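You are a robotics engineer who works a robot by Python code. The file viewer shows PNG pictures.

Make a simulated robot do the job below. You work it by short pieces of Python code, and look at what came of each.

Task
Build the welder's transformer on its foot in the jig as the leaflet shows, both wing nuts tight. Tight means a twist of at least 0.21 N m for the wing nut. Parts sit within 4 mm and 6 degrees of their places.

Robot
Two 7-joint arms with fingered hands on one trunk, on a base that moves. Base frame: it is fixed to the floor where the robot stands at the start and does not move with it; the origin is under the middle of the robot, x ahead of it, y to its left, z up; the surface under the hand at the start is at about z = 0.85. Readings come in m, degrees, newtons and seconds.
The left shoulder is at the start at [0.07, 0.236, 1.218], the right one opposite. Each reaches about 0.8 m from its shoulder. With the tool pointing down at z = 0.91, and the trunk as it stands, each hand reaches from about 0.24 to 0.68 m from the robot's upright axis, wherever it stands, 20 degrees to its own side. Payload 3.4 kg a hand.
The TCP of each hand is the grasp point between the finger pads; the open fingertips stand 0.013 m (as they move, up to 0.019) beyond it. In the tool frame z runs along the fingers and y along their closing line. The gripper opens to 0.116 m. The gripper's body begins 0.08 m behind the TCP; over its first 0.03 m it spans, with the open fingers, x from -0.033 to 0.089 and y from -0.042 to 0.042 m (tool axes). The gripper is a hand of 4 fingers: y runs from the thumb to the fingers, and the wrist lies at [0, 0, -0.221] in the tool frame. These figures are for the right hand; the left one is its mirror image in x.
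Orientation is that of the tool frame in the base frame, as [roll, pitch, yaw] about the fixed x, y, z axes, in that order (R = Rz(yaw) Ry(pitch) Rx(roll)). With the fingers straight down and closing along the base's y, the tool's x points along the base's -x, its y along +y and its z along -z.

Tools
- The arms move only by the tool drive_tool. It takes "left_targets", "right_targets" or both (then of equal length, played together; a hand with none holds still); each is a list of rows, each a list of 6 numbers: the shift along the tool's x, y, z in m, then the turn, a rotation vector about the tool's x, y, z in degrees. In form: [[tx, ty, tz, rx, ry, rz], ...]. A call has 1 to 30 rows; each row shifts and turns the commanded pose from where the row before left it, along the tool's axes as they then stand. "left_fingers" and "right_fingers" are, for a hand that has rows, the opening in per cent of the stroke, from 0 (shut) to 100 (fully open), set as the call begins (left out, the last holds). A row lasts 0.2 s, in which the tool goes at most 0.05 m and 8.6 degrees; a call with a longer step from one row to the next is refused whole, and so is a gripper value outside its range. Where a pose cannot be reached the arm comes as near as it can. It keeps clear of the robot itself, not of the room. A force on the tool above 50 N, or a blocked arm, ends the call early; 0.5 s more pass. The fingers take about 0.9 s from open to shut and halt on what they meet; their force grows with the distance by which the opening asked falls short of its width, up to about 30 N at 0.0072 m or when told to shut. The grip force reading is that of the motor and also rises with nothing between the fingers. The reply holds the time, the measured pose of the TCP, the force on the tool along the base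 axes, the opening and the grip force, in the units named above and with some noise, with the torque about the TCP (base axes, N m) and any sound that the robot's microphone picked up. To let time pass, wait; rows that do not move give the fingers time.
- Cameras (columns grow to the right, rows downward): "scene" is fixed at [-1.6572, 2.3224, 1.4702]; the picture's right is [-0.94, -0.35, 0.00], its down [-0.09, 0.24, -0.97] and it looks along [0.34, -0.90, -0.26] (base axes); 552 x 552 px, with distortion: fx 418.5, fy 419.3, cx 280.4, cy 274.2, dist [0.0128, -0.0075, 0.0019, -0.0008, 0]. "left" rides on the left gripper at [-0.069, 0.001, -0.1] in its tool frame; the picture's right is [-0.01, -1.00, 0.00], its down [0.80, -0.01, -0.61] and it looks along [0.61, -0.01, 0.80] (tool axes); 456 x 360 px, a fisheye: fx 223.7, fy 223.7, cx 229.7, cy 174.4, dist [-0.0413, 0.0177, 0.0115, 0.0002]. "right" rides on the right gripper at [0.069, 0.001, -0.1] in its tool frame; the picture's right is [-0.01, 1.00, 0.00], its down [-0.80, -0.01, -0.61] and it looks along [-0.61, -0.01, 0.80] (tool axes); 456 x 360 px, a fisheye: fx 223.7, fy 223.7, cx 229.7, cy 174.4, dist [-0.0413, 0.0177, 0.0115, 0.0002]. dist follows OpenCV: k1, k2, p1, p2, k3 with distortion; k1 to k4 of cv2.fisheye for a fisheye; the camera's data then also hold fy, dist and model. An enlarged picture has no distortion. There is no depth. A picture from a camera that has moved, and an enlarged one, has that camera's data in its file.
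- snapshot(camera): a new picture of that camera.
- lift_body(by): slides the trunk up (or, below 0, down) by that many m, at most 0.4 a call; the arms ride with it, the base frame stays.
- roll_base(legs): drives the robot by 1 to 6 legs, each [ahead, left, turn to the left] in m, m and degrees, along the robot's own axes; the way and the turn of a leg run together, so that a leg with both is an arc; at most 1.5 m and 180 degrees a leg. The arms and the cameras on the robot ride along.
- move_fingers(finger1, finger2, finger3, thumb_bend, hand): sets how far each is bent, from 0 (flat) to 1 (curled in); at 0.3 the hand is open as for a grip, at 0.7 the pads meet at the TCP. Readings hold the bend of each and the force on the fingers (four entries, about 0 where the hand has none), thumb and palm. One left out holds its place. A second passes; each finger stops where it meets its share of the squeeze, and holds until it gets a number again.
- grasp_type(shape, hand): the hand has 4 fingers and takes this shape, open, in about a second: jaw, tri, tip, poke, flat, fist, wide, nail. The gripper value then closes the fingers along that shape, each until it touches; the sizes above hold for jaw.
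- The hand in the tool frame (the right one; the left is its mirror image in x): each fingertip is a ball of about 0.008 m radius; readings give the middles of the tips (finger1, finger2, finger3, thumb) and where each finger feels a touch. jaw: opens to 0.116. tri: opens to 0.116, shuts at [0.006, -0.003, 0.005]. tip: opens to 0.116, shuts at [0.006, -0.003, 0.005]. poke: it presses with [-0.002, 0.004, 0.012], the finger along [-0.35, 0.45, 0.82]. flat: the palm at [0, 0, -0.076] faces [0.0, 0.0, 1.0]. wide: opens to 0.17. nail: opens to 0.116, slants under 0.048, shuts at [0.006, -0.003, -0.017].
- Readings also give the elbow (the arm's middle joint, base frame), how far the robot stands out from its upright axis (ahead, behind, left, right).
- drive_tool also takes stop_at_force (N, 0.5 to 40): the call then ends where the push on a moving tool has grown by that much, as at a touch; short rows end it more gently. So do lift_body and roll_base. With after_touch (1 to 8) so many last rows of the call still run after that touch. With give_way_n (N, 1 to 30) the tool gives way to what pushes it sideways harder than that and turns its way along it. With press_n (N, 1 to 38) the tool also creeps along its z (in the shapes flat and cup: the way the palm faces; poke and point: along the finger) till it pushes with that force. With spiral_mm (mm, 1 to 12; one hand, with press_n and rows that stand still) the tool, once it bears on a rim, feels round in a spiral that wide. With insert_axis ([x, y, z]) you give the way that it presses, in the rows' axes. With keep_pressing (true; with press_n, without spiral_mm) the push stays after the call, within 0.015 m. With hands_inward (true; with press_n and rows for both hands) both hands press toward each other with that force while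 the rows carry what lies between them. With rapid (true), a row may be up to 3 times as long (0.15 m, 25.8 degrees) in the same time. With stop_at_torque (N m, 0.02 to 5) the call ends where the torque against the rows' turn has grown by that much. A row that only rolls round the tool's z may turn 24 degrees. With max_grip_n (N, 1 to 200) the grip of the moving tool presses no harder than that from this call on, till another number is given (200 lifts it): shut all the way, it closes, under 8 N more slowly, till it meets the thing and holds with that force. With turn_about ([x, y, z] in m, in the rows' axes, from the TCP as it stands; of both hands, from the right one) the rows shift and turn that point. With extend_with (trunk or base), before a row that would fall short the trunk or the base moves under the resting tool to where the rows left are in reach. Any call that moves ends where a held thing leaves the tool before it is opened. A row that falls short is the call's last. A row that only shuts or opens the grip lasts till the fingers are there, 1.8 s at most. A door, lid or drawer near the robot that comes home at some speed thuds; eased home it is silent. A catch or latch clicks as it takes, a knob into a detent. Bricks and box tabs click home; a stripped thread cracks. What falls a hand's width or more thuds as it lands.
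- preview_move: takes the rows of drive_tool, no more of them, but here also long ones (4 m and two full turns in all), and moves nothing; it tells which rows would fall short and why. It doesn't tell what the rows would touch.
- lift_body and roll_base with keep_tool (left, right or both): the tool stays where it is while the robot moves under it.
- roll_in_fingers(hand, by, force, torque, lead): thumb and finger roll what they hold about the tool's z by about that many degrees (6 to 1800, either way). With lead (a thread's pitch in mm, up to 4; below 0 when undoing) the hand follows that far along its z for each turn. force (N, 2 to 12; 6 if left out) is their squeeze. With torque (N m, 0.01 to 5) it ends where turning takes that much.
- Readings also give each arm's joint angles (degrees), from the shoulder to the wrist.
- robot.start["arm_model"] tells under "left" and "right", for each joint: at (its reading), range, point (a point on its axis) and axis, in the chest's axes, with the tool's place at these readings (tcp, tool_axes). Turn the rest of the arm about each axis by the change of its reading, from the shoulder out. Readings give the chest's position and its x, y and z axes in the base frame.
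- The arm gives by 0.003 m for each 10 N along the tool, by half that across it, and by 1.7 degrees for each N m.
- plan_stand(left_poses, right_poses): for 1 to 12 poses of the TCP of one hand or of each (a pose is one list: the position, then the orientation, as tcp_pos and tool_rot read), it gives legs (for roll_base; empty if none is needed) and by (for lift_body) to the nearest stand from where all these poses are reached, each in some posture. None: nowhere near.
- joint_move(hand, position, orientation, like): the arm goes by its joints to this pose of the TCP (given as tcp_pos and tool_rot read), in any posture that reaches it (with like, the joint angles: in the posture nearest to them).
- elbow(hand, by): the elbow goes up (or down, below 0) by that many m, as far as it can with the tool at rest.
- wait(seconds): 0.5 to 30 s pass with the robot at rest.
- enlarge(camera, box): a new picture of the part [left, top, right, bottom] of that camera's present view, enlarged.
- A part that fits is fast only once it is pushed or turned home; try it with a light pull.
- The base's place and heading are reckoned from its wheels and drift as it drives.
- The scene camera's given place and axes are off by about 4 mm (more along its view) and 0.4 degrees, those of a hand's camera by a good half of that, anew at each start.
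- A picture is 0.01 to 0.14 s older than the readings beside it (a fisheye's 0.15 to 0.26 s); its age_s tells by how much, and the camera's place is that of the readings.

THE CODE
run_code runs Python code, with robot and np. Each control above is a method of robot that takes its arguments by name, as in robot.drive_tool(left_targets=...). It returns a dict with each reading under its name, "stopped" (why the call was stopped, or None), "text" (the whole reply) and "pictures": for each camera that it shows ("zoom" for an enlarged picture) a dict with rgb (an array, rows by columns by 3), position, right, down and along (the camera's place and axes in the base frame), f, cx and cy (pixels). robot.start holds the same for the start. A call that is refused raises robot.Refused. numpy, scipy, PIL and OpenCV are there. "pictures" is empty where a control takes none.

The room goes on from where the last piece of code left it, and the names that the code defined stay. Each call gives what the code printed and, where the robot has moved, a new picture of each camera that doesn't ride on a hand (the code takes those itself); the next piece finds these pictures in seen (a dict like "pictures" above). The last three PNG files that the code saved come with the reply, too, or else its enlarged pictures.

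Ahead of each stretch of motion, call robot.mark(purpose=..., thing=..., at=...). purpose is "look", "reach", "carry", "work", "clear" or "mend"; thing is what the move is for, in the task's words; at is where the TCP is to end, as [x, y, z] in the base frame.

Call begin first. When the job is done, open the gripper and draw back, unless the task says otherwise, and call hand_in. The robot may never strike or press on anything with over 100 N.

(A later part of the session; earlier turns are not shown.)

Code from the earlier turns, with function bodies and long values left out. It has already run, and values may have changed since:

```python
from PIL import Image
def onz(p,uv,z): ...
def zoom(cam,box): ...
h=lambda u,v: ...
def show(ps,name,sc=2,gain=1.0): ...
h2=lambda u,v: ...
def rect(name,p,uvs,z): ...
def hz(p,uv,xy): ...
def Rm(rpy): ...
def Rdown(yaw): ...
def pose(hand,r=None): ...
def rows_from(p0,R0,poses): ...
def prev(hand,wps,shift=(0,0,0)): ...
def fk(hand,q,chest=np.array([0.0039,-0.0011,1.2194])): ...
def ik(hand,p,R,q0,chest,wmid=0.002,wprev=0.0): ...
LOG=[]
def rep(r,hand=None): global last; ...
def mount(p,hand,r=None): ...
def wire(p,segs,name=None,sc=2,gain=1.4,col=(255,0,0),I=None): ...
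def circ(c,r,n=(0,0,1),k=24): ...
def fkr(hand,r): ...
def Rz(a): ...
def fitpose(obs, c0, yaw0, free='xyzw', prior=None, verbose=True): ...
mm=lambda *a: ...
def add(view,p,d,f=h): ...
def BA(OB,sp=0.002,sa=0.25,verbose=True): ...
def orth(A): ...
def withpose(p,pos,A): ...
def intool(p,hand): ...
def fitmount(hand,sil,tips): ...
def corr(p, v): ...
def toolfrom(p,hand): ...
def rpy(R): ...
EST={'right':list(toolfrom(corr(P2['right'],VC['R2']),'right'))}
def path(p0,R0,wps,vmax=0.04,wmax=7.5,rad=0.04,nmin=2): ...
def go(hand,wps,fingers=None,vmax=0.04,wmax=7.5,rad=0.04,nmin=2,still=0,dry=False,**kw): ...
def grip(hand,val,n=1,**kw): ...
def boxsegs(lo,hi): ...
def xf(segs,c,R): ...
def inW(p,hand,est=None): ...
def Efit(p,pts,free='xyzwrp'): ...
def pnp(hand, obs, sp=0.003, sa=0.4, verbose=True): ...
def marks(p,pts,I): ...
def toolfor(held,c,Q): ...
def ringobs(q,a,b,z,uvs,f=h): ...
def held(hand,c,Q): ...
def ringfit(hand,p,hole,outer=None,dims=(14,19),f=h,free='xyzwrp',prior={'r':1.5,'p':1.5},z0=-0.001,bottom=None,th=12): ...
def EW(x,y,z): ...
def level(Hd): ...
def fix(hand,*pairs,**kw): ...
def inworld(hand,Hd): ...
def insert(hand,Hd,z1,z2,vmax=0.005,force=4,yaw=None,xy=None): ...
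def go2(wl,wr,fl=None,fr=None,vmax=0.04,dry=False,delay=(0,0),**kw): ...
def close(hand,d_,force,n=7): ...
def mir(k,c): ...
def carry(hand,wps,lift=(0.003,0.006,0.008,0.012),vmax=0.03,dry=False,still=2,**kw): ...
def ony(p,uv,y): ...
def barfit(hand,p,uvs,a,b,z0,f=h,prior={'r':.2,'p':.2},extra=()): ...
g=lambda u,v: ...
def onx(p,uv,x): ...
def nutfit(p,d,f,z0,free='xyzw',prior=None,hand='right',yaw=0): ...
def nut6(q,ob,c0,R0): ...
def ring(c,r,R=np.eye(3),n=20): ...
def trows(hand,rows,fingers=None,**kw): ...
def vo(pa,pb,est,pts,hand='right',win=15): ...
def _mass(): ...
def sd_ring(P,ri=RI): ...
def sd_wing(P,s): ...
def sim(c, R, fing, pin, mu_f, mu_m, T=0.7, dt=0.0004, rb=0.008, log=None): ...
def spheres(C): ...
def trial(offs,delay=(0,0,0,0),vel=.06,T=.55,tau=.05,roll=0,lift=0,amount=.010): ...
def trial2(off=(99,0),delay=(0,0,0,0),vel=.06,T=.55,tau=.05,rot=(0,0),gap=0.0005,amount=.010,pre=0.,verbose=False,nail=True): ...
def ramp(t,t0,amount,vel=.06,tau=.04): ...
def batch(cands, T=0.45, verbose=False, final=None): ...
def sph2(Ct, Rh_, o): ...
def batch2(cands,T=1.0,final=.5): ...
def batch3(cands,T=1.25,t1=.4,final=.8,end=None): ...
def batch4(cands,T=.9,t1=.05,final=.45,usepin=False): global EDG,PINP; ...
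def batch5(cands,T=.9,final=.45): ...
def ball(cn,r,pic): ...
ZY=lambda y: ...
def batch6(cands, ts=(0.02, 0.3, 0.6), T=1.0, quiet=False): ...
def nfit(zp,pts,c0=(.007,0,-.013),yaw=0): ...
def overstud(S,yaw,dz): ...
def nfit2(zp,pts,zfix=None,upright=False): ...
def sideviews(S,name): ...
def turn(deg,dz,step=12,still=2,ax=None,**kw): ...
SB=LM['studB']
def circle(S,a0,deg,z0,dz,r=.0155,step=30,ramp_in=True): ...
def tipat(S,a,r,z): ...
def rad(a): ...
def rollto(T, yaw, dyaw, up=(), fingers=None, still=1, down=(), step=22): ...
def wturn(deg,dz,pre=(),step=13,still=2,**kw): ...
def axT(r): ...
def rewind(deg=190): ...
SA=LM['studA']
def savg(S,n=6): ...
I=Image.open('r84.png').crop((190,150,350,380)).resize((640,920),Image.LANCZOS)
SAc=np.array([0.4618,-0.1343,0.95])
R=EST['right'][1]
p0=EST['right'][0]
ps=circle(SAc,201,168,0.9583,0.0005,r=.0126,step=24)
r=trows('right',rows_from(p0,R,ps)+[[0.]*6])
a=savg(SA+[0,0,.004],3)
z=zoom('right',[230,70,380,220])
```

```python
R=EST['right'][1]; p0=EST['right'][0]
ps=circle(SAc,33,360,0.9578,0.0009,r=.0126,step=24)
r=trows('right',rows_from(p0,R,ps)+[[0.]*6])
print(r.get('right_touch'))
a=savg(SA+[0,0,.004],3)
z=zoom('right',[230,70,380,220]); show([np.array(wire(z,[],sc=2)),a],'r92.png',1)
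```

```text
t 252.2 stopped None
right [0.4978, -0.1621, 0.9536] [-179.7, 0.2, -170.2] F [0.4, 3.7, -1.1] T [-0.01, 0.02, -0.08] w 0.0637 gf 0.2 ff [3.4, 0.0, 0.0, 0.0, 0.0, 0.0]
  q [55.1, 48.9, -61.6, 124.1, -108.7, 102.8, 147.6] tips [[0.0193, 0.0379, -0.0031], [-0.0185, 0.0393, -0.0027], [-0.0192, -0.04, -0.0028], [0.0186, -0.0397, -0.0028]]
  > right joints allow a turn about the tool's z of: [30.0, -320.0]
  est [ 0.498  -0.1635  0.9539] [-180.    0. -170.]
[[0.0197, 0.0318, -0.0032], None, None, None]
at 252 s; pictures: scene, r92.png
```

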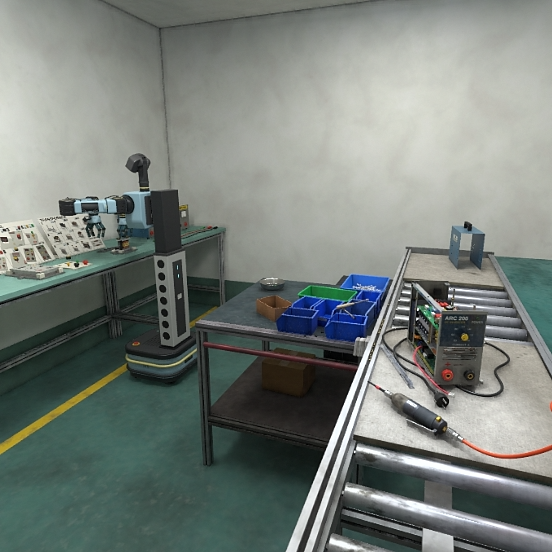

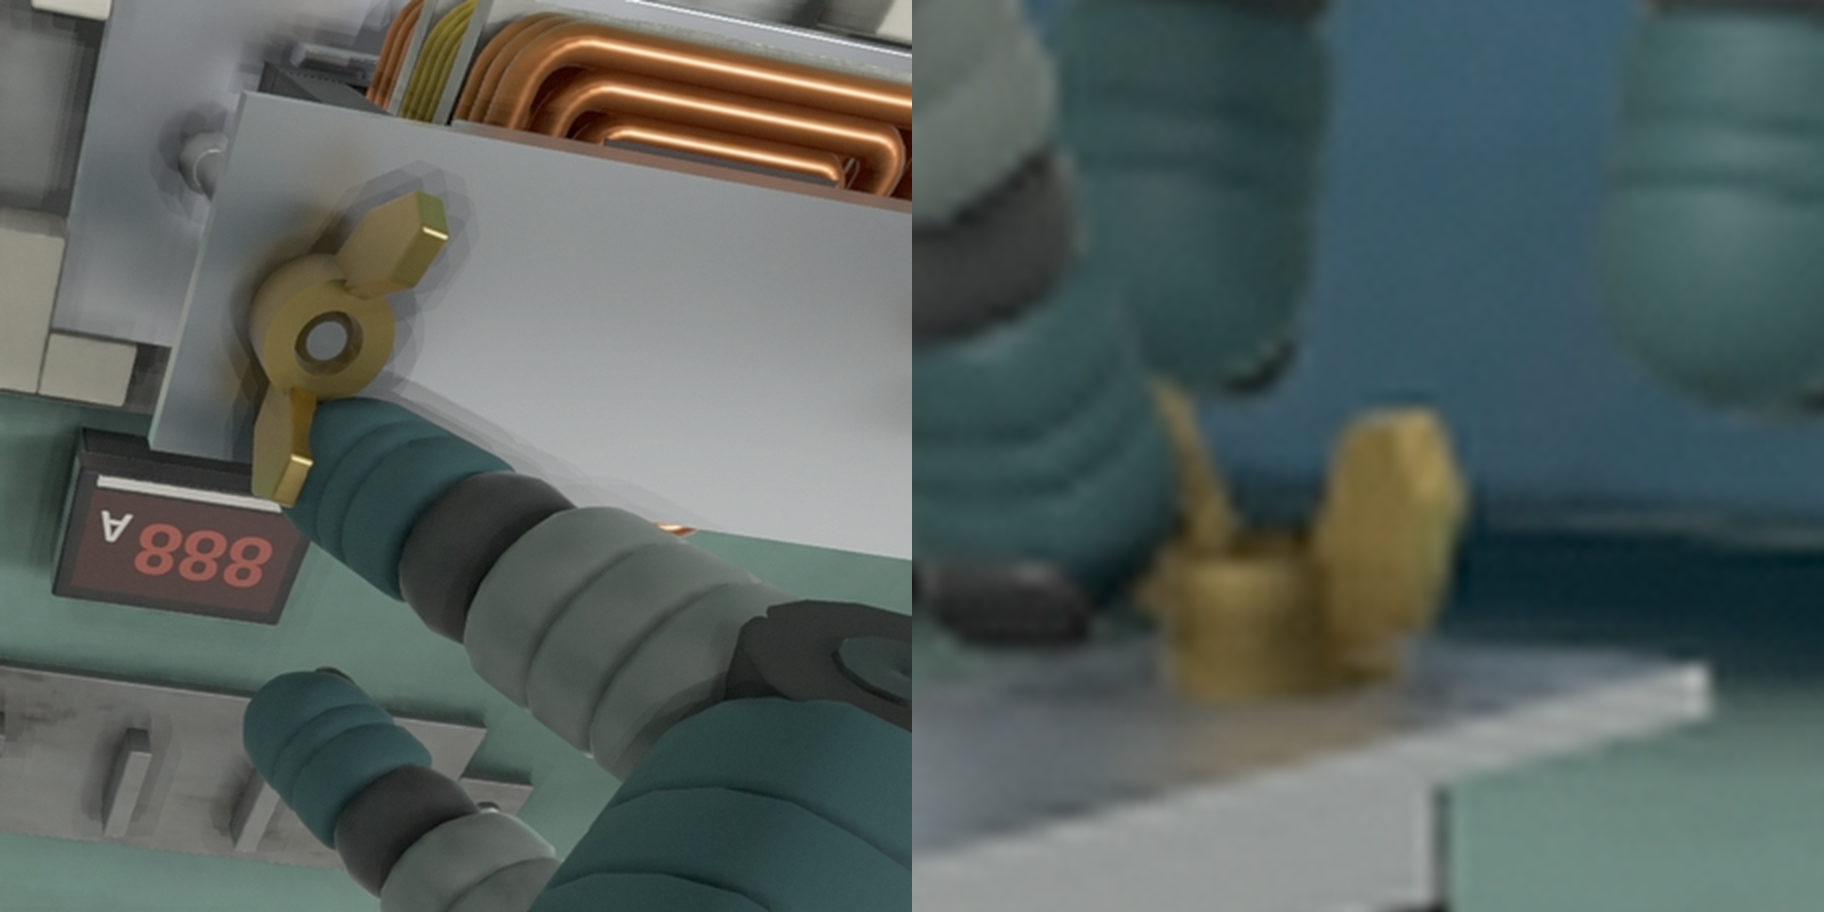

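```python
c,Rn=nfit2(z,{'hub':(330,340),'nt':(434,234),'ni':(406,286),'ft':(288,503),'fi':(300,462)},upright=True)
hubA=EST['right'][0]+EST['right'][1]@c; print('hub W',hubA)
w=EST['right'][1]@Rn[:,0]; wa=np.degrees(np.arctan2(w[1],w[0]))%180; print('wing angle',wa,'start yaw',wa+148+180)
for L in LOG:
    if 'right_tcp_pos' in L and 192<L['t']<216: print(L['t'],L['right_tcp_pos'],L['right_tool_rot'],L['right_joint angles'],L['right_fingertips'][0],L['right_fingertips'][3],L.get('right_touch'))
```

```text
[30.6  34.83  1.96 -0.    0.06 18.18] cost 0.378
hub W [ 0.4618 -0.1345  0.9519]
wing angle 171.81685715731322 start yaw 499.8168571573132
192.1 [0.5096, -0.0137, 0.9547] [-179.8, -0.2, -90.2] [74.9, 21.8, -83.0, 105.7, -103.4, 95.0, 82.7] [0.0191, 0.038, -0.0031] [0.0189, -0.0402, -0.0035] [[0.0251, 0.0363, -0.0034], None, None, None]
193.4 [0.5105, -0.014, 0.9761] [-180.0, -0.3, -90.1] [76.9, 21.2, -81.1, 106.0, -101.0, 97.4, 83.1] [0.0193, 0.0391, -0.0034] [0.0189, -0.0402, -0.0035] None
196.6 [0.4775, -0.0492, 0.956] [-180.0, 0.1, 158.3] [83.3, 30.7, -91.9, 117.9, -97.7, 87.9, -160.7] [0.0194, 0.0112, -0.017] [0.0188, -0.0117, -0.0168] None
200.3 [0.4467, -0.0555, 0.9408] [179.8, 0.3, 38.1] [75.1, 32.5, -88.4, 124.0, -103.9, 92.0, -37.2] [0.0194, 0.0118, -0.0166] [0.0188, -0.0117, -0.0168] [[0.0139, 0.0074, -0.0166], None, None, [0.0212, -0.0066, -0.0146]]
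205.0 [0.4786, -0.0385, 0.9407] [-179.9, -0.2, -167.1] [61.4, 26.1, -73.9, 115.3, -112.4, 102.8, 160.1] [0.0193, 0.0113, -0.0165] [0.0188, -0.0117, -0.0186] [[0.0142, 0.007, -0.0175], None, None, [0.0236, -0.0075, -0.017]]
208.6 [0.4447, -0.0518, 0.9412] [179.7, 0.0, 22.9] [76.6, 31.7, -89.9, 124.2, -103.6, 90.9, -20.7] [0.0195, 0.0119, -0.0168] [0.0188, -0.0117, -0.0186] [None, None, None, [0.021, -0.0076, -0.0121]]
214.5 [0.4797, -0.0395, 0.9389] [-179.6, -0.3, -165.8] [61.8, 25.8, -74.7, 115.0, -112.3, 102.6, 159.1] [0.0195, 0.0119, -0.0168] [0.0188, -0.0115, -0.0172] [[0.0136, 0.0086, -0.017], None, None, [0.021, -0.0082, -0.0158]]
at 252 s; pictures: none, as the robot has not moved
```

```python
hubA=np.array([0.4617,-0.1338,0.9515])
def over(hub,yaw,z): 
    p=hub-Rdown(yaw)@np.array([0.0187,-0.0002,0]); p[2]=z; return p
pe=over(hubA,500,0.9585)
robot.mark(purpose='reach',thing='second wing nut: straddle it to tighten',at=list(map(float,over(hubA,500,0.9395))))
r=trows('right',[[0,.0015,-.004],[0,.0005,-.010],[0,0,-.008]])
p0=EST['right'][0]
wps=[(p0+(pe-p0)*f*np.array([1,1,0])+[0,0,dz],190+310*f) for f,dz in [(1/3,0.0),(2/3,-0.004)]]+[(pe,500)]
go('right',wps,vmax=0.03,wmax=23,dry=True)
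r=go('right',wps,fingers=6,vmax=0.03,wmax=23,still=2,rapid=True)
z=zoom('right',[175,100,285,210]); a=savg(SA+[0,0,.004],2); show([np.array(wire(z,[],sc=2)),a],'r93.png',1)
```

```text
t 253.5 stopped None
right [0.4969, -0.1612, 0.9747] [-179.7, 0.1, -170.0] F [0.3, -0.1, 1.6] T [0.02, 0.02, 0.01] w 0.0638 gf 0.0 ff [0.0, 0.0, 0.0, 0.0, 0.0, 0.1]
  q [57.2, 48.4, -59.7, 124.9, -105.6, 105.6, 148.5] tips [[0.0193, 0.0379, -0.0031], [-0.0185, 0.0393, -0.0027], [-0.0192, -0.04, -0.0028], [0.0186, -0.0397, -0.0028]]
  > right joints allow a turn about the tool's z of: [20.0, -320.0]
  est [ 0.4977 -0.1616  0.9759] [-180.    0. -170.]
15 every row is in reach
t 257.5 stopped None
right [0.4752, -0.1444, 0.958] [180.0, 0.4, 140.1] F [-0.4, -0.1, 0.2] T [0.02, 0.01, -0.02] w 0.0074 gf 0.1 ff [0.0, 0.0, 0.0, 0.0, 0.0, 0.0]
  q [72.8, 51.0, -80.4, 128.3, -101.3, 93.7, -154.1] tips [[0.0195, 0.0126, -0.0165], [-0.0194, 0.0119, -0.0173], [-0.0191, -0.0109, -0.0181], [0.0185, -0.0106, -0.0174]]
  > right joints allow a turn about the tool's z of: [330.0, -10.0]
  est [ 0.4762 -0.1457  0.9585] [180.   0. 140.]
at 257 s; pictures: scene, r93.png
```

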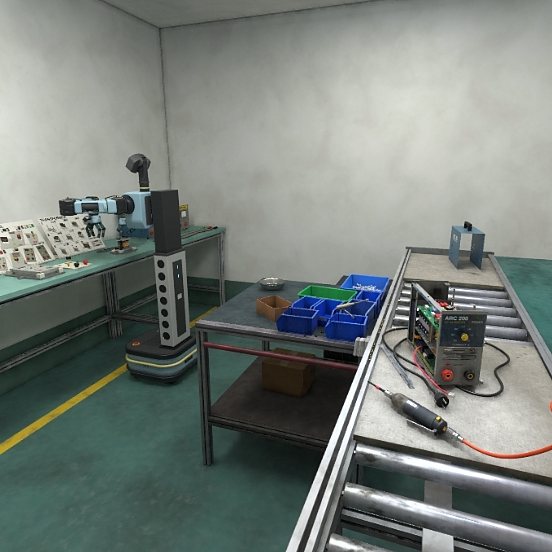

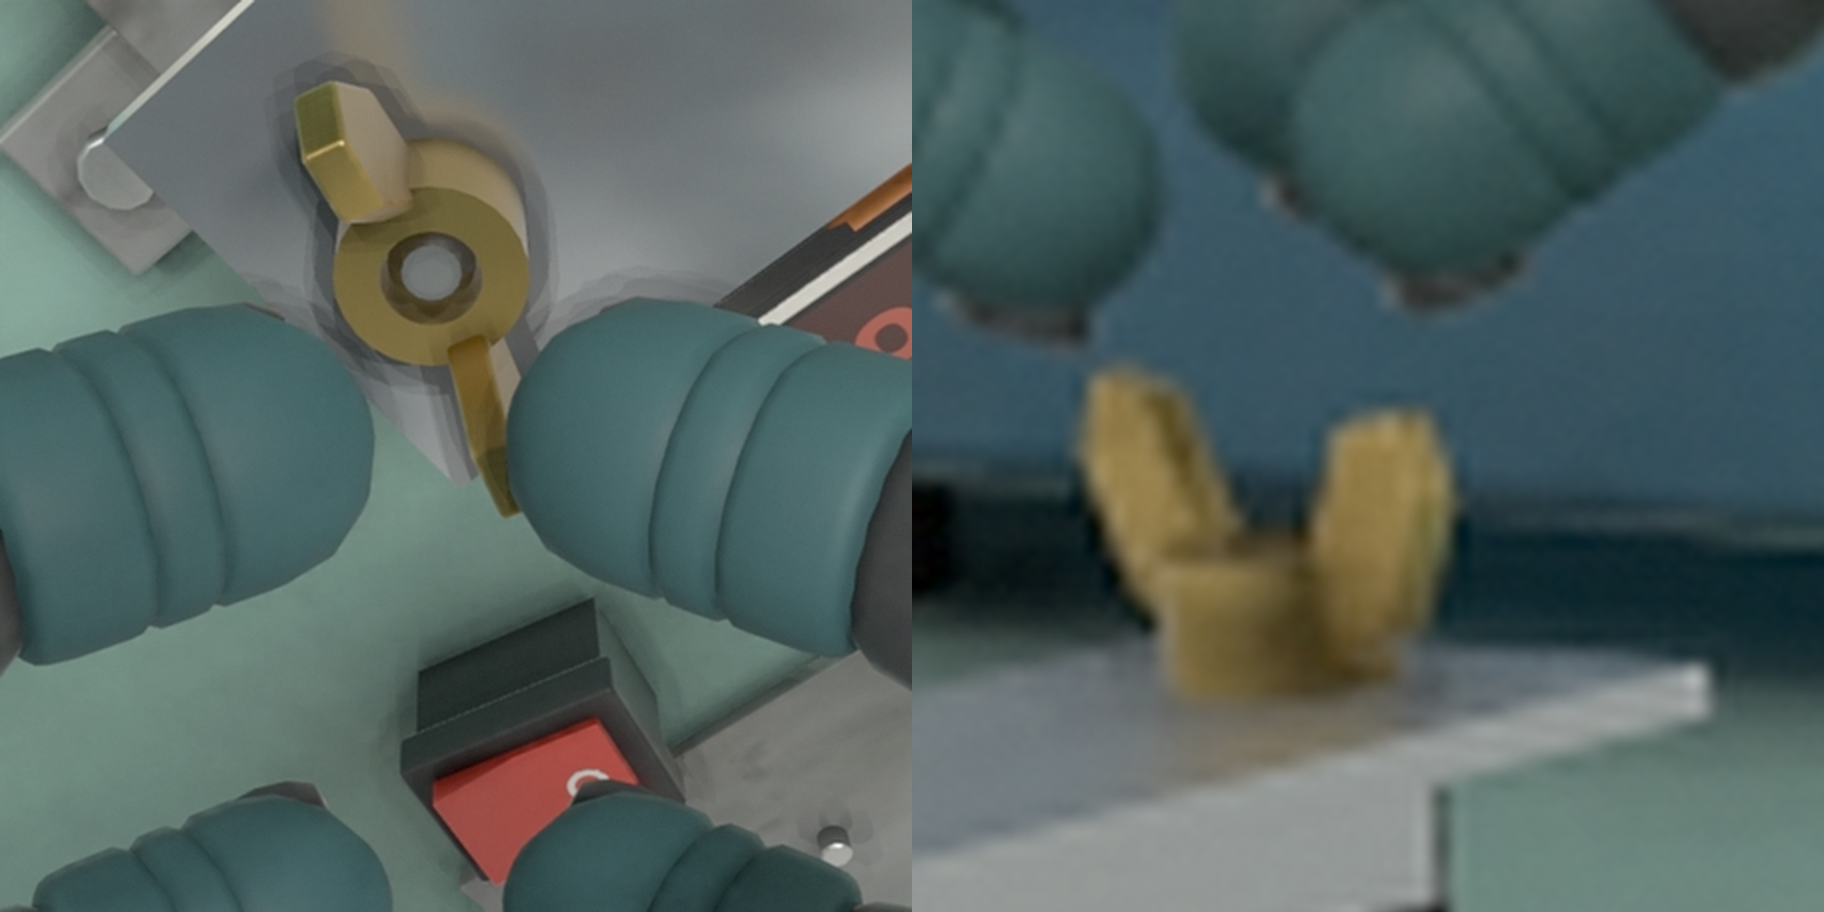

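```python
for zf in [None,7.0]:
    c,Rn=nfit2(z,{'hub':(431,277),'nt':(326,150),'ni':(352,203),'ft':(513,515),'fi':(495,452)},upright=True,zfix=zf)
    print(EST['right'][0]+EST['right'][1]@c)
q=intool(z,'right')
print(onz(q,h(438,390),-0.0118)*1000, onz(q,h(438,390),-0.0115)*1000)
```

```text
[ 17.98  -0.67   5.43  -0.02  -0.   -24.57] cost 0.502
[ 0.4619 -0.1346  0.9531]
[ 17.17  -0.7    7.    -0.04  -0.06 -24.67] cost 0.561
[ 0.4626 -0.1352  0.9515]
[ 19.2666   0.0641 -11.8   ] [ 19.0948   0.0603 -11.5   ]
at 257 s; pictures: none, as the robot has not moved
```

```python
robot.mark(purpose='work',thing='second wing nut: tighten',at=list(map(float,over(hubA,350,0.9405))))
r=trows('right',[[-.0006,-.0006,.004],[-.0003,-.0003,.007],[0,0,.0045],[0,0,.0015]],max_grip_n=200)
r=wturn(130,0.0003,step=8,stop_at_torque=0.16)
z=zoom('right',[175,100,285,210]); a=savg(SA+[0,0,.004],2); show([np.array(wire(z,[],sc=2)),a],'r94.png',1)
```

```text
t 258.6 stopped None
right [0.4767, -0.1466, 0.9419] [180.0, 0.4, 140.1] F [-0.1, 0.4, 0.0] T [0.0, -0.03, 0.0] w 0.0074 gf 0.2 ff [0.1, 0.0, 0.0, 0.1, 0.0, 0.1]
  q [71.1, 51.2, -81.9, 127.7, -103.8, 91.9, -154.6] tips [[0.0195, 0.0126, -0.0165], [-0.0194, 0.0119, -0.0173], [-0.0191, -0.0109, -0.0181], [0.0185, -0.0106, -0.0174]]
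  > right joints allow a turn about the tool's z of: [330.0, -10.0]
  est [ 0.4763 -0.1469  0.9415] [180.   0. 140.]
t 262.4 stopped None
right [0.4422, -0.137, 0.9398] [-180.0, 0.1, 10.2] F [-0.8, 1.9, 0.2] T [0.01, 0.02, 0.07] w 0.0072 gf 0.0 ff [2.3, 0.0, 0.0, 0.0, 3.1, 0.1]
  q [63.2, 50.7, -75.4, 134.0, -106.7, 96.7, -20.0] tips [[0.019, 0.012, -0.0175], [-0.0194, 0.0119, -0.0173], [-0.0191, -0.0109, -0.0181], [0.0189, -0.0121, -0.0178]]
  > right joints allow a turn about the tool's z of: [200.0, -150.0]
  est [ 0.4418 -0.1373  0.9394] [-180.    -0.3   10.1]
 touch [[0.014, 0.0072, -0.0188], None, None, [0.0221, -0.0069, -0.0159]] meanF [-0.46  0.45  0.08] torque about nut axis 0.060
at 262 s; pictures: scene, r94.png
```

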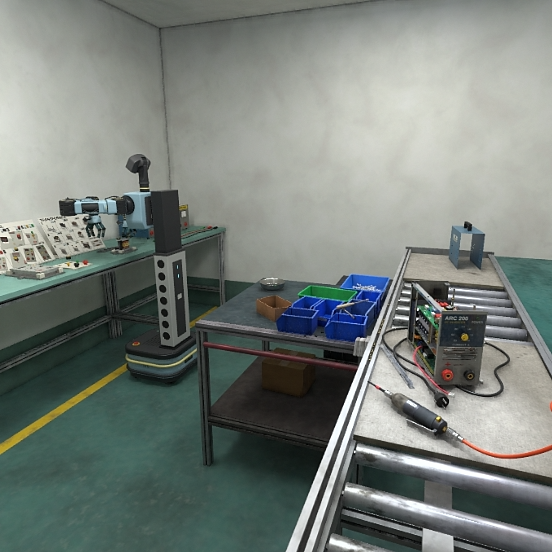

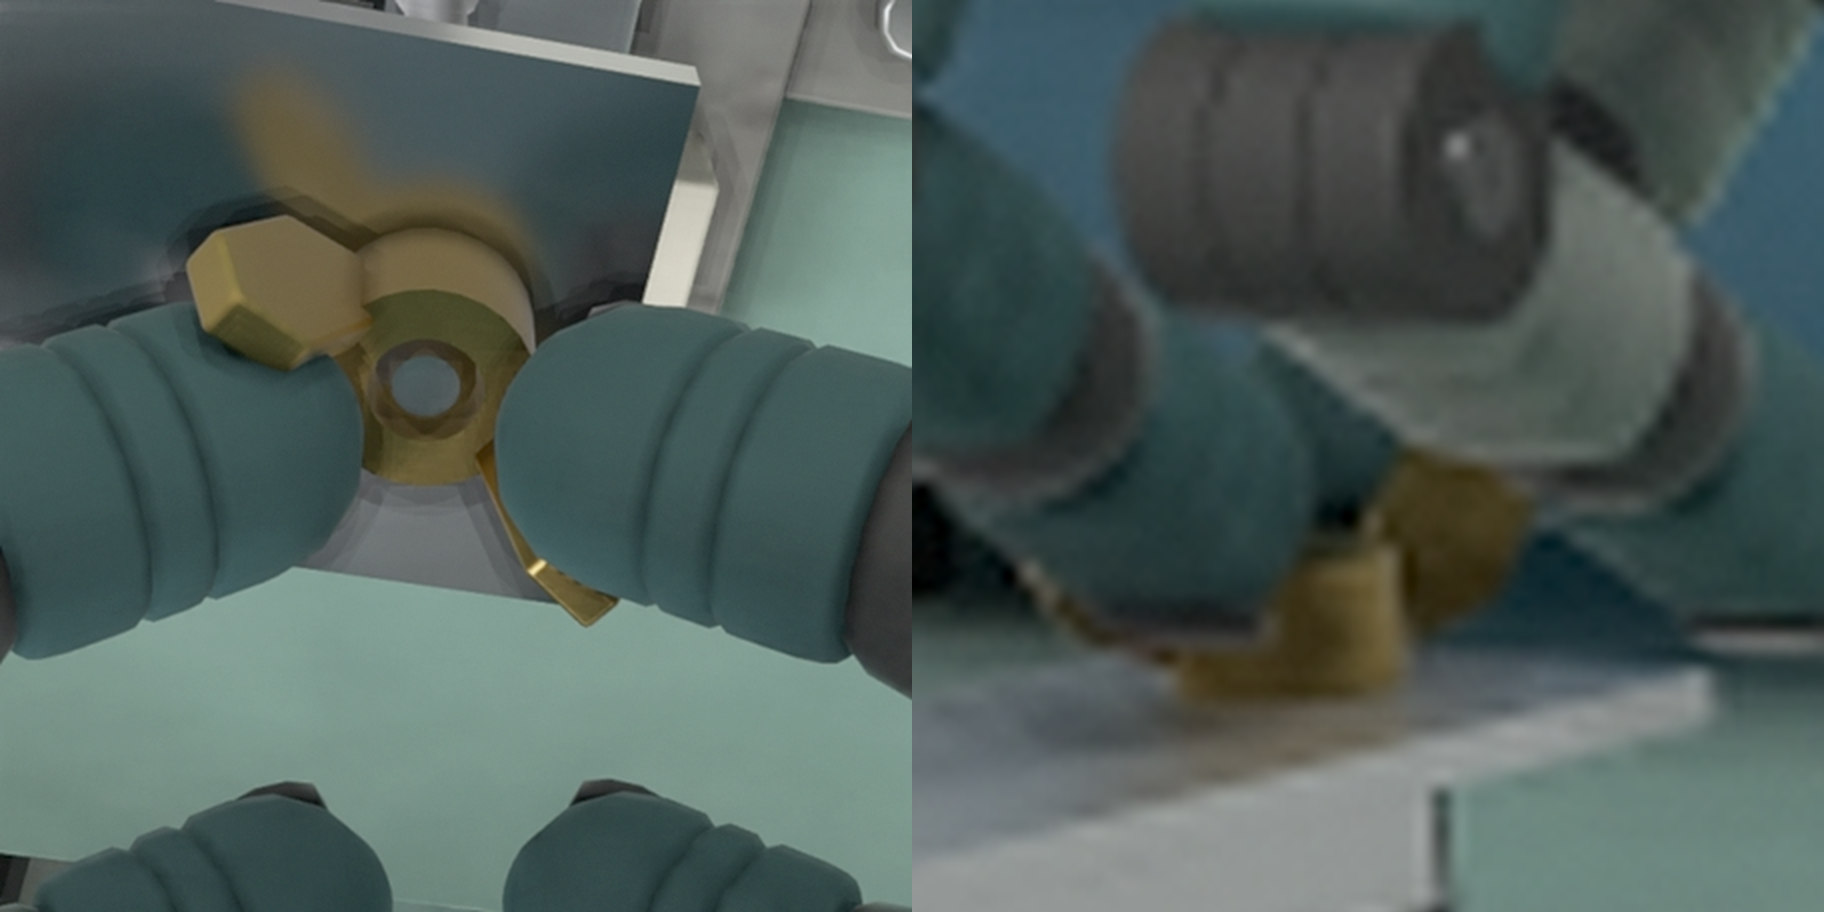

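```python
r=wturn(90,0.0002,step=6,stop_at_torque=0.12)
z=zoom('right',[175,100,285,210]); a=savg(SA+[0,0,.004],2); show([np.array(wire(z,[],sc=2)),a],'r95.png',1)
```

```text
t 266.1 stopped None
right [0.4573, -0.115, 0.9408] [-179.9, -0.3, -79.8] F [0.9, 0.3, 0.5] T [0.0, 0.03, 0.09] w 0.0076 gf 0.1 ff [3.7, 0.0, 0.1, 0.0, 4.5, 0.1]
  q [56.7, 42.8, -68.7, 129.1, -110.6, 103.0, 69.1] tips [[0.0193, 0.0117, -0.0173], [-0.0194, 0.0119, -0.0173], [-0.0191, -0.0109, -0.0181], [0.0189, -0.0121, -0.0178]]
  > right joints allow a turn about the tool's z of: [110.0, -240.0]
  est [ 0.4569 -0.1153  0.9404] [-179.9   -0.7  -79.9]
 touch [[0.0143, 0.0081, -0.0173], None, None, [0.0231, -0.0083, -0.0174]] meanF [0.76 0.42 0.07] torque about nut axis 0.075
at 266 s; pictures: scene, r95.png
```

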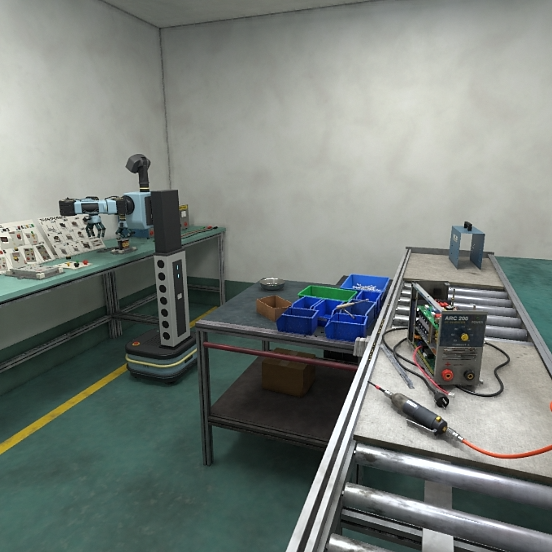

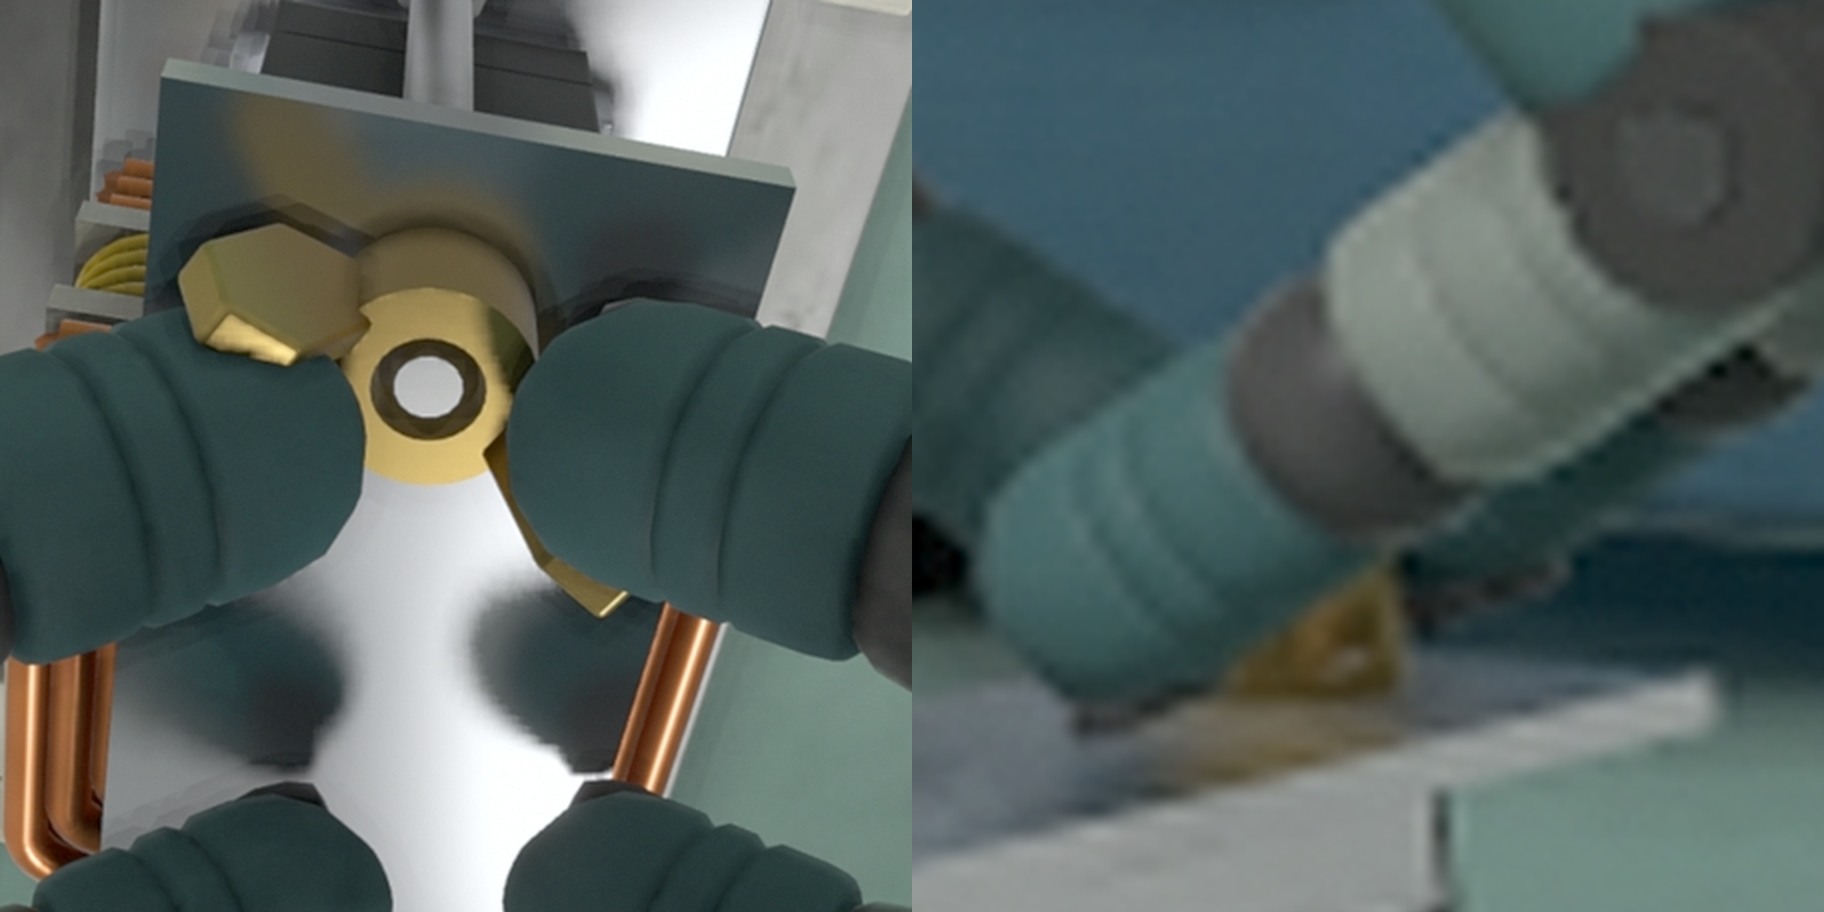

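```python
r=wturn(90,0.0002,step=7,stop_at_torque=0.12)
z=zoom('right',[175,100,285,210]); a=savg(SA+[0,0,.004],2); show([np.array(wire(z,[],sc=2)),a],'r96.png',1)
```

```text
t 269.4 stopped None
right [0.4798, -0.131, 0.9399] [-179.7, 0.0, -169.7] F [2.8, 0.3, -1.3] T [-0.01, 0.06, 0.16] w 0.0076 gf 0.2 ff [7.6, 0.0, 0.0, 0.0, 10.0, 0.1]
  q [52.1, 42.9, -62.3, 125.6, -112.7, 105.4, 152.7] tips [[0.0193, 0.0117, -0.0173], [-0.0194, 0.0119, -0.0173], [-0.0191, -0.0109, -0.0181], [0.0189, -0.0121, -0.0178]]
  > right joints allow a turn about the tool's z of: [20.0, -330.0]
  est [ 0.4794 -0.1313  0.9395] [-179.7   -0.4 -169.8]
 touch [[0.015, 0.0086, -0.0161], None, None, [0.0219, -0.0073, -0.0148]] meanF [2.75 0.56 0.5 ] torque about nut axis 0.160
at 269 s; pictures: scene, r96.png
```

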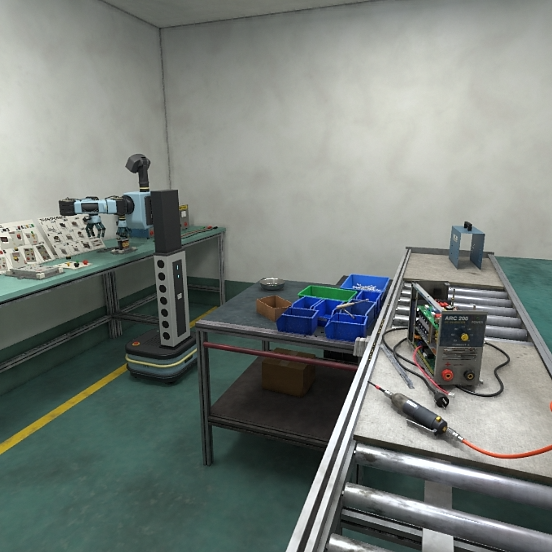

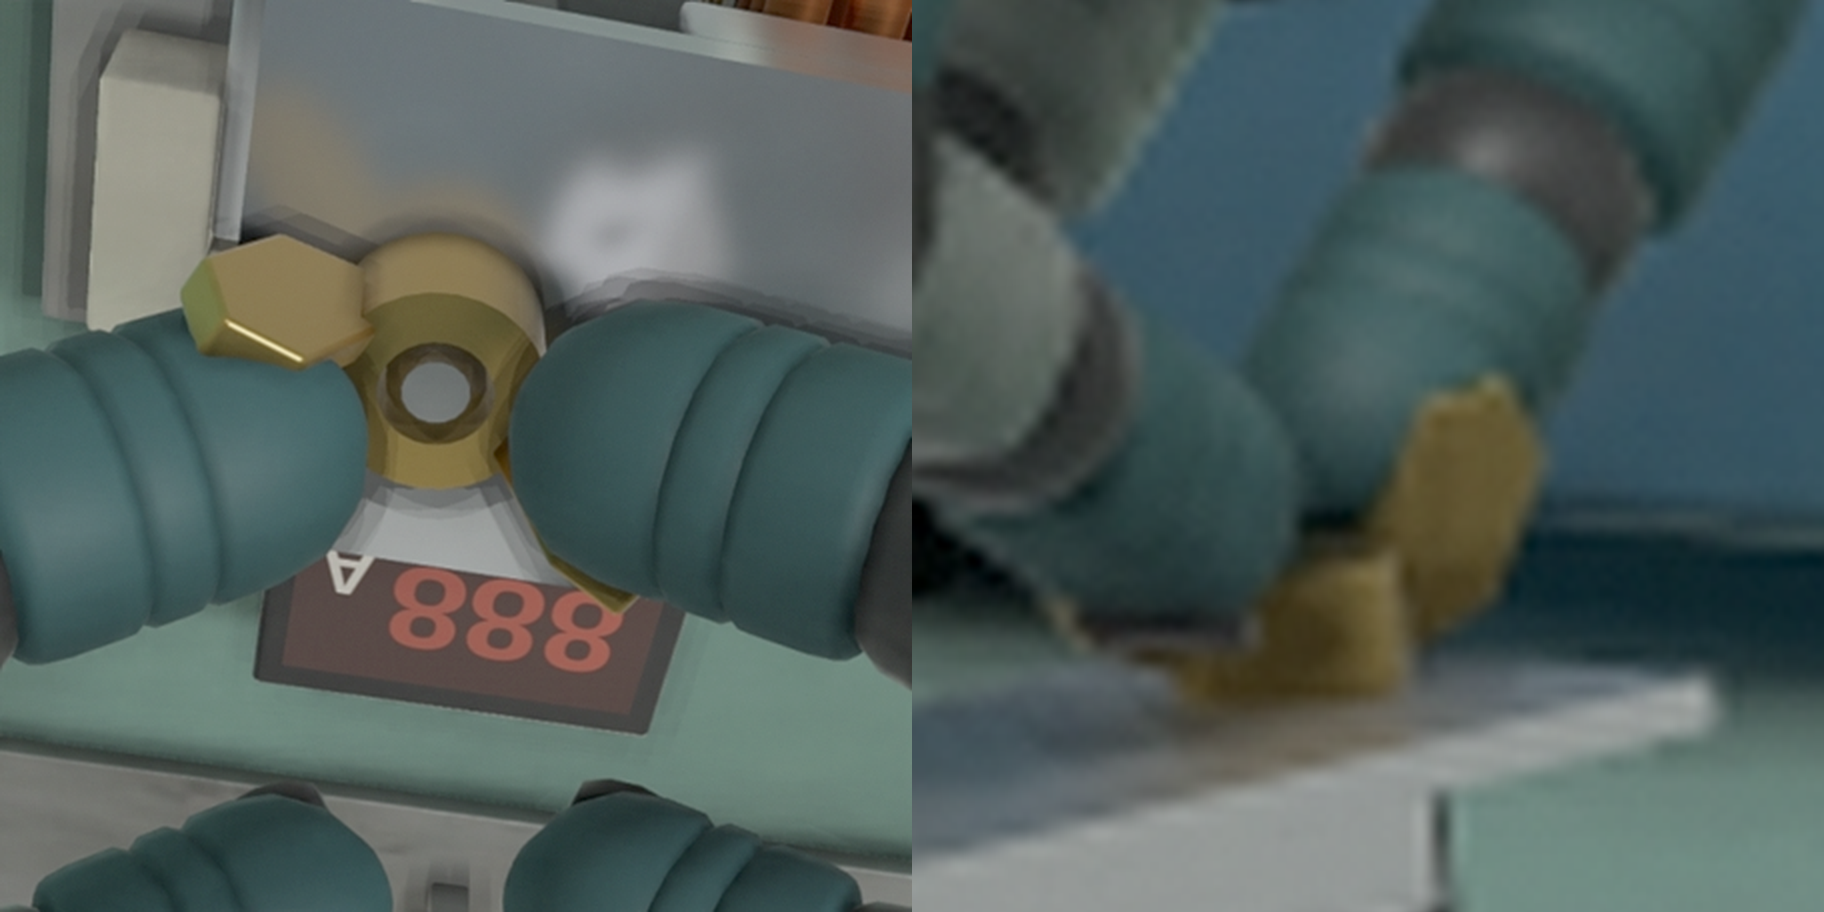

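```python
r=wturn(16,0.00004,step=4,still=3,stop_at_torque=0.14)
z=zoom('right',[175,100,285,210]); a=savg(SA+[0,0,.004],2); show([np.array(wire(z,[],sc=2)),a],'r97.png',1)
```

```text
t 271.3 stopped None
right [0.4801, -0.1349, 0.9405] [-179.6, 0.2, 174.5] F [1.2, 1.7, -1.4] T [-0.01, -0.04, 0.2] w 0.0075 gf 0.0 ff [10.0, 0.0, 0.0, 0.1, 10.2, 0.0]
  q [50.8, 43.7, -61.0, 126.0, -113.2, 105.6, 167.5] tips [[0.0193, 0.0117, -0.0173], [-0.0194, 0.0119, -0.0173], [-0.0191, -0.0109, -0.0181], [0.0189, -0.0121, -0.0178]]
  > right joints allow a turn about the tool's z of: [10.0, -340.0]
  est [ 0.4797 -0.1352  0.9401] [-179.6   -0.2  174.4]
 touch [[0.0138, 0.0093, -0.0149], None, None, [0.0231, -0.0085, -0.0153]] meanF [ 1.33  0.86 -0.78] torque about nut axis 0.218
at 271 s; pictures: scene, r97.png
```

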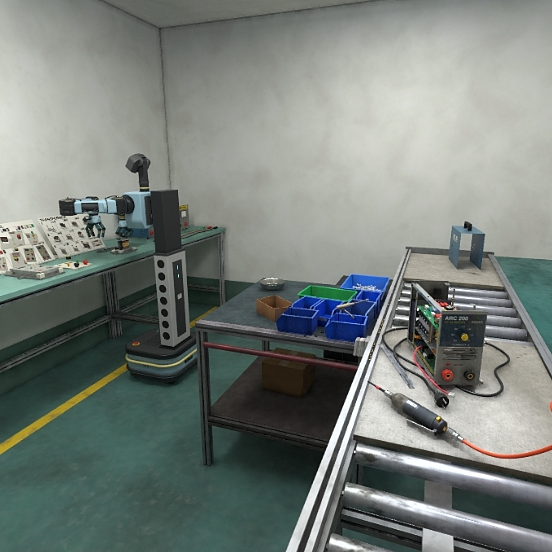

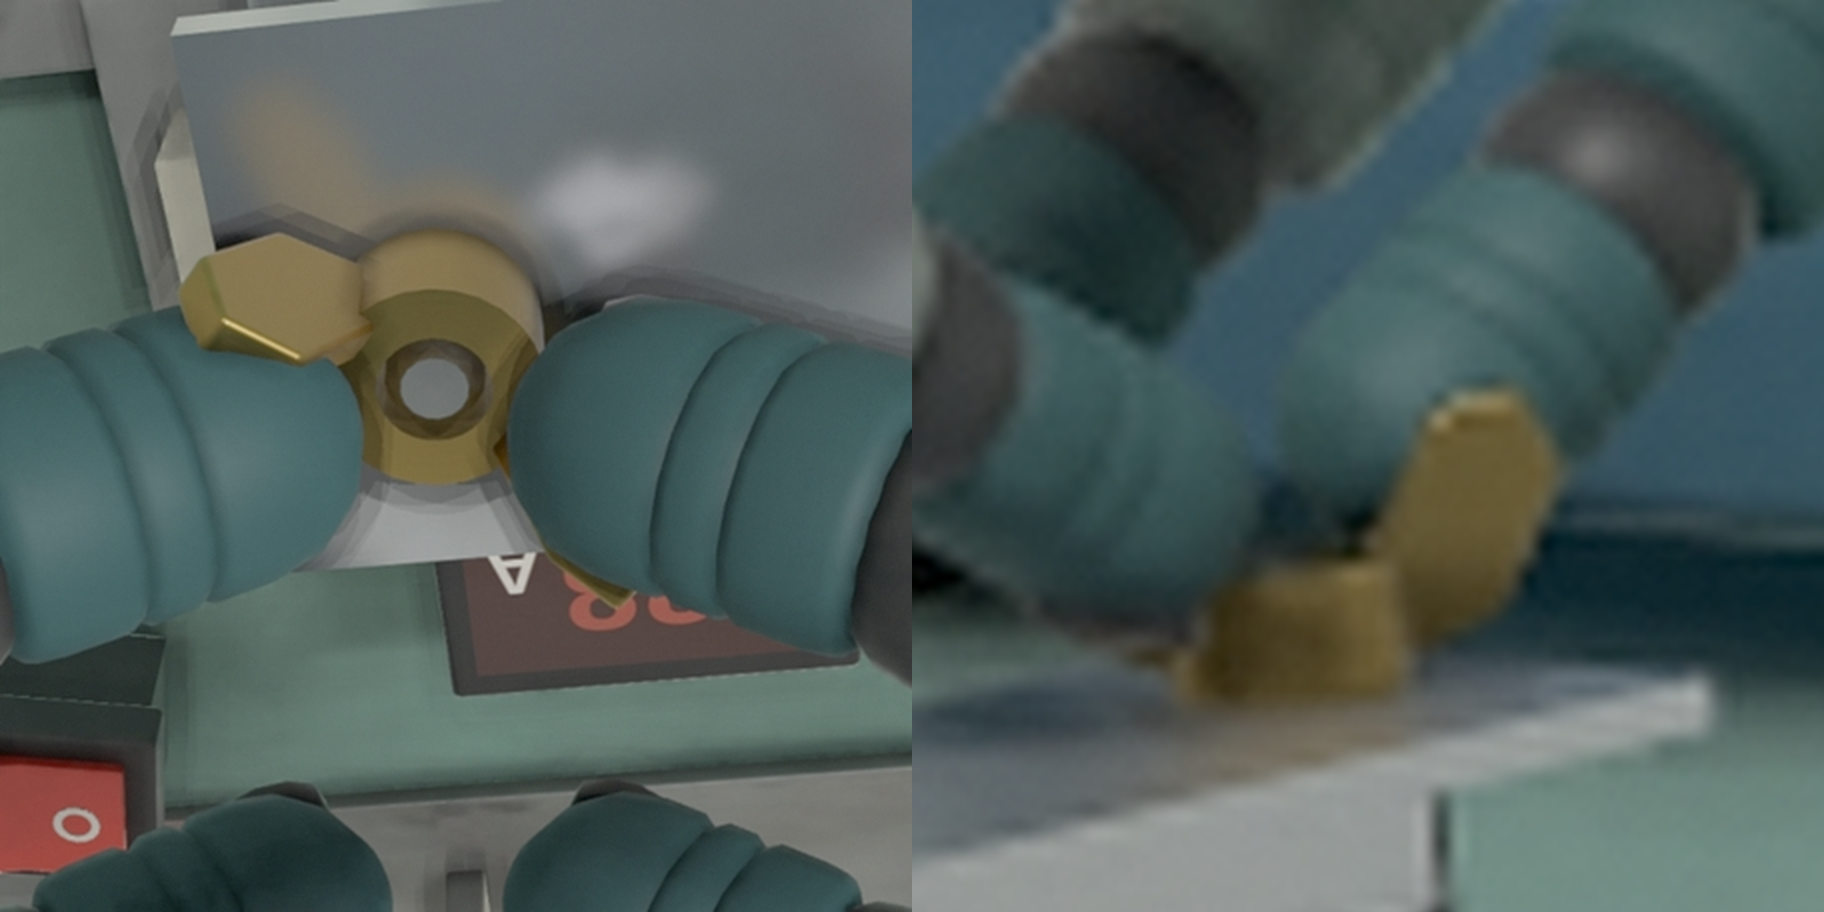

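```python
hubB=np.array([0.4606,-0.0441,0.9515])
p0=EST['right'][0]; y0=174.4; EST['right']=[p0,Rdown(y0)]
pe=over(hubB,392,0.958)
robot.mark(purpose='reach',thing='first wing nut (far stud): straddle it to tighten',at=list(map(float,over(hubB,392,0.9405))))
hubA=p0+Rdown(y0)@np.array([0.0187,-0.0002,0]); print(hubA)
ps=[(over(hubA,y0+d,z),Rdown(y0+d)) for d,z in [(5,0.9405),(11,0.9445),(15,0.9525),(20,0.9605)]]
w=np.array([.7,1,1,1,1,1,1,1,.8,.4]); f=np.cumsum(w)/w.sum()
for s in f:
    yaw=y0+20+(392-y0-20)*s; hub=hubA+(hubB-hubA)*s
    ps.append((over(hub,yaw,0.958+0.0025*(1-s)+0.005*np.sin(np.pi*s)),Rdown(yaw)))
rows=rows_from(p0,Rdown(y0),ps); print(np.round(rows,3))
print(robot.preview_move(right_targets=rows)['text'].split('\n')[0])
r=trows('right',rows+[[0]*6]*2,rapid=True)
z=zoom('right',[175,100,285,210]); a=savg(SB+[0,0,.004],2); show([np.array(wire(z,[],sc=2)),a],'r98.png',1)
```

```text
[ 0.461  -0.1336  0.9401]
[[  0.      0.002  -0.      0.      0.     -5.   ]
 [  0.      0.002  -0.004   0.      0.     -6.   ]
 [  0.      0.001  -0.008  -0.      0.     -4.   ]
 [  0.      0.002  -0.008   0.      0.     -5.   ]
 [ -0.001   0.012  -0.001   0.      0.    -15.542]
 [ -0.004   0.016  -0.001  -0.      0.    -22.202]
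 [ -0.006   0.013  -0.001   0.      0.    -22.202]
 [ -0.008   0.01   -0.      0.      0.    -22.202]
 [ -0.009   0.006   0.      0.      0.    -22.202]
 [ -0.007   0.002   0.001  -0.      0.    -22.202]
 [ -0.005  -0.001   0.001   0.      0.    -22.202]
 [ -0.001  -0.003   0.002   0.      0.    -22.202]
 [  0.002  -0.002   0.002  -0.      0.    -17.762]
 [  0.002  -0.001   0.001   0.      0.     -8.881]]
every row is in reach
t 274.7 stopped None
right [0.4456, -0.0524, 0.9587] [179.7, 0.0, 31.9] F [0.1, 0.2, 0.1] T [0.02, 0.0, 0.02] w 0.0077 gf 0.0 ff [0.0, 0.0, 0.1, 0.1, 0.1, 0.0]
  q [74.7, 31.8, -83.7, 125.2, -102.0, 96.1, -29.9] tips [[0.0188, 0.0111, -0.0179], [-0.0194, 0.0119, -0.0173], [-0.0191, -0.0109, -0.0181], [0.0188, -0.0115, -0.0179]]
  > right joints allow a turn about the tool's z of: [210.0, -140.0]
  est [ 0.4448 -0.0542  0.958 ] [180.   0.  32.]
at 275 s; pictures: scene, r98.png
```

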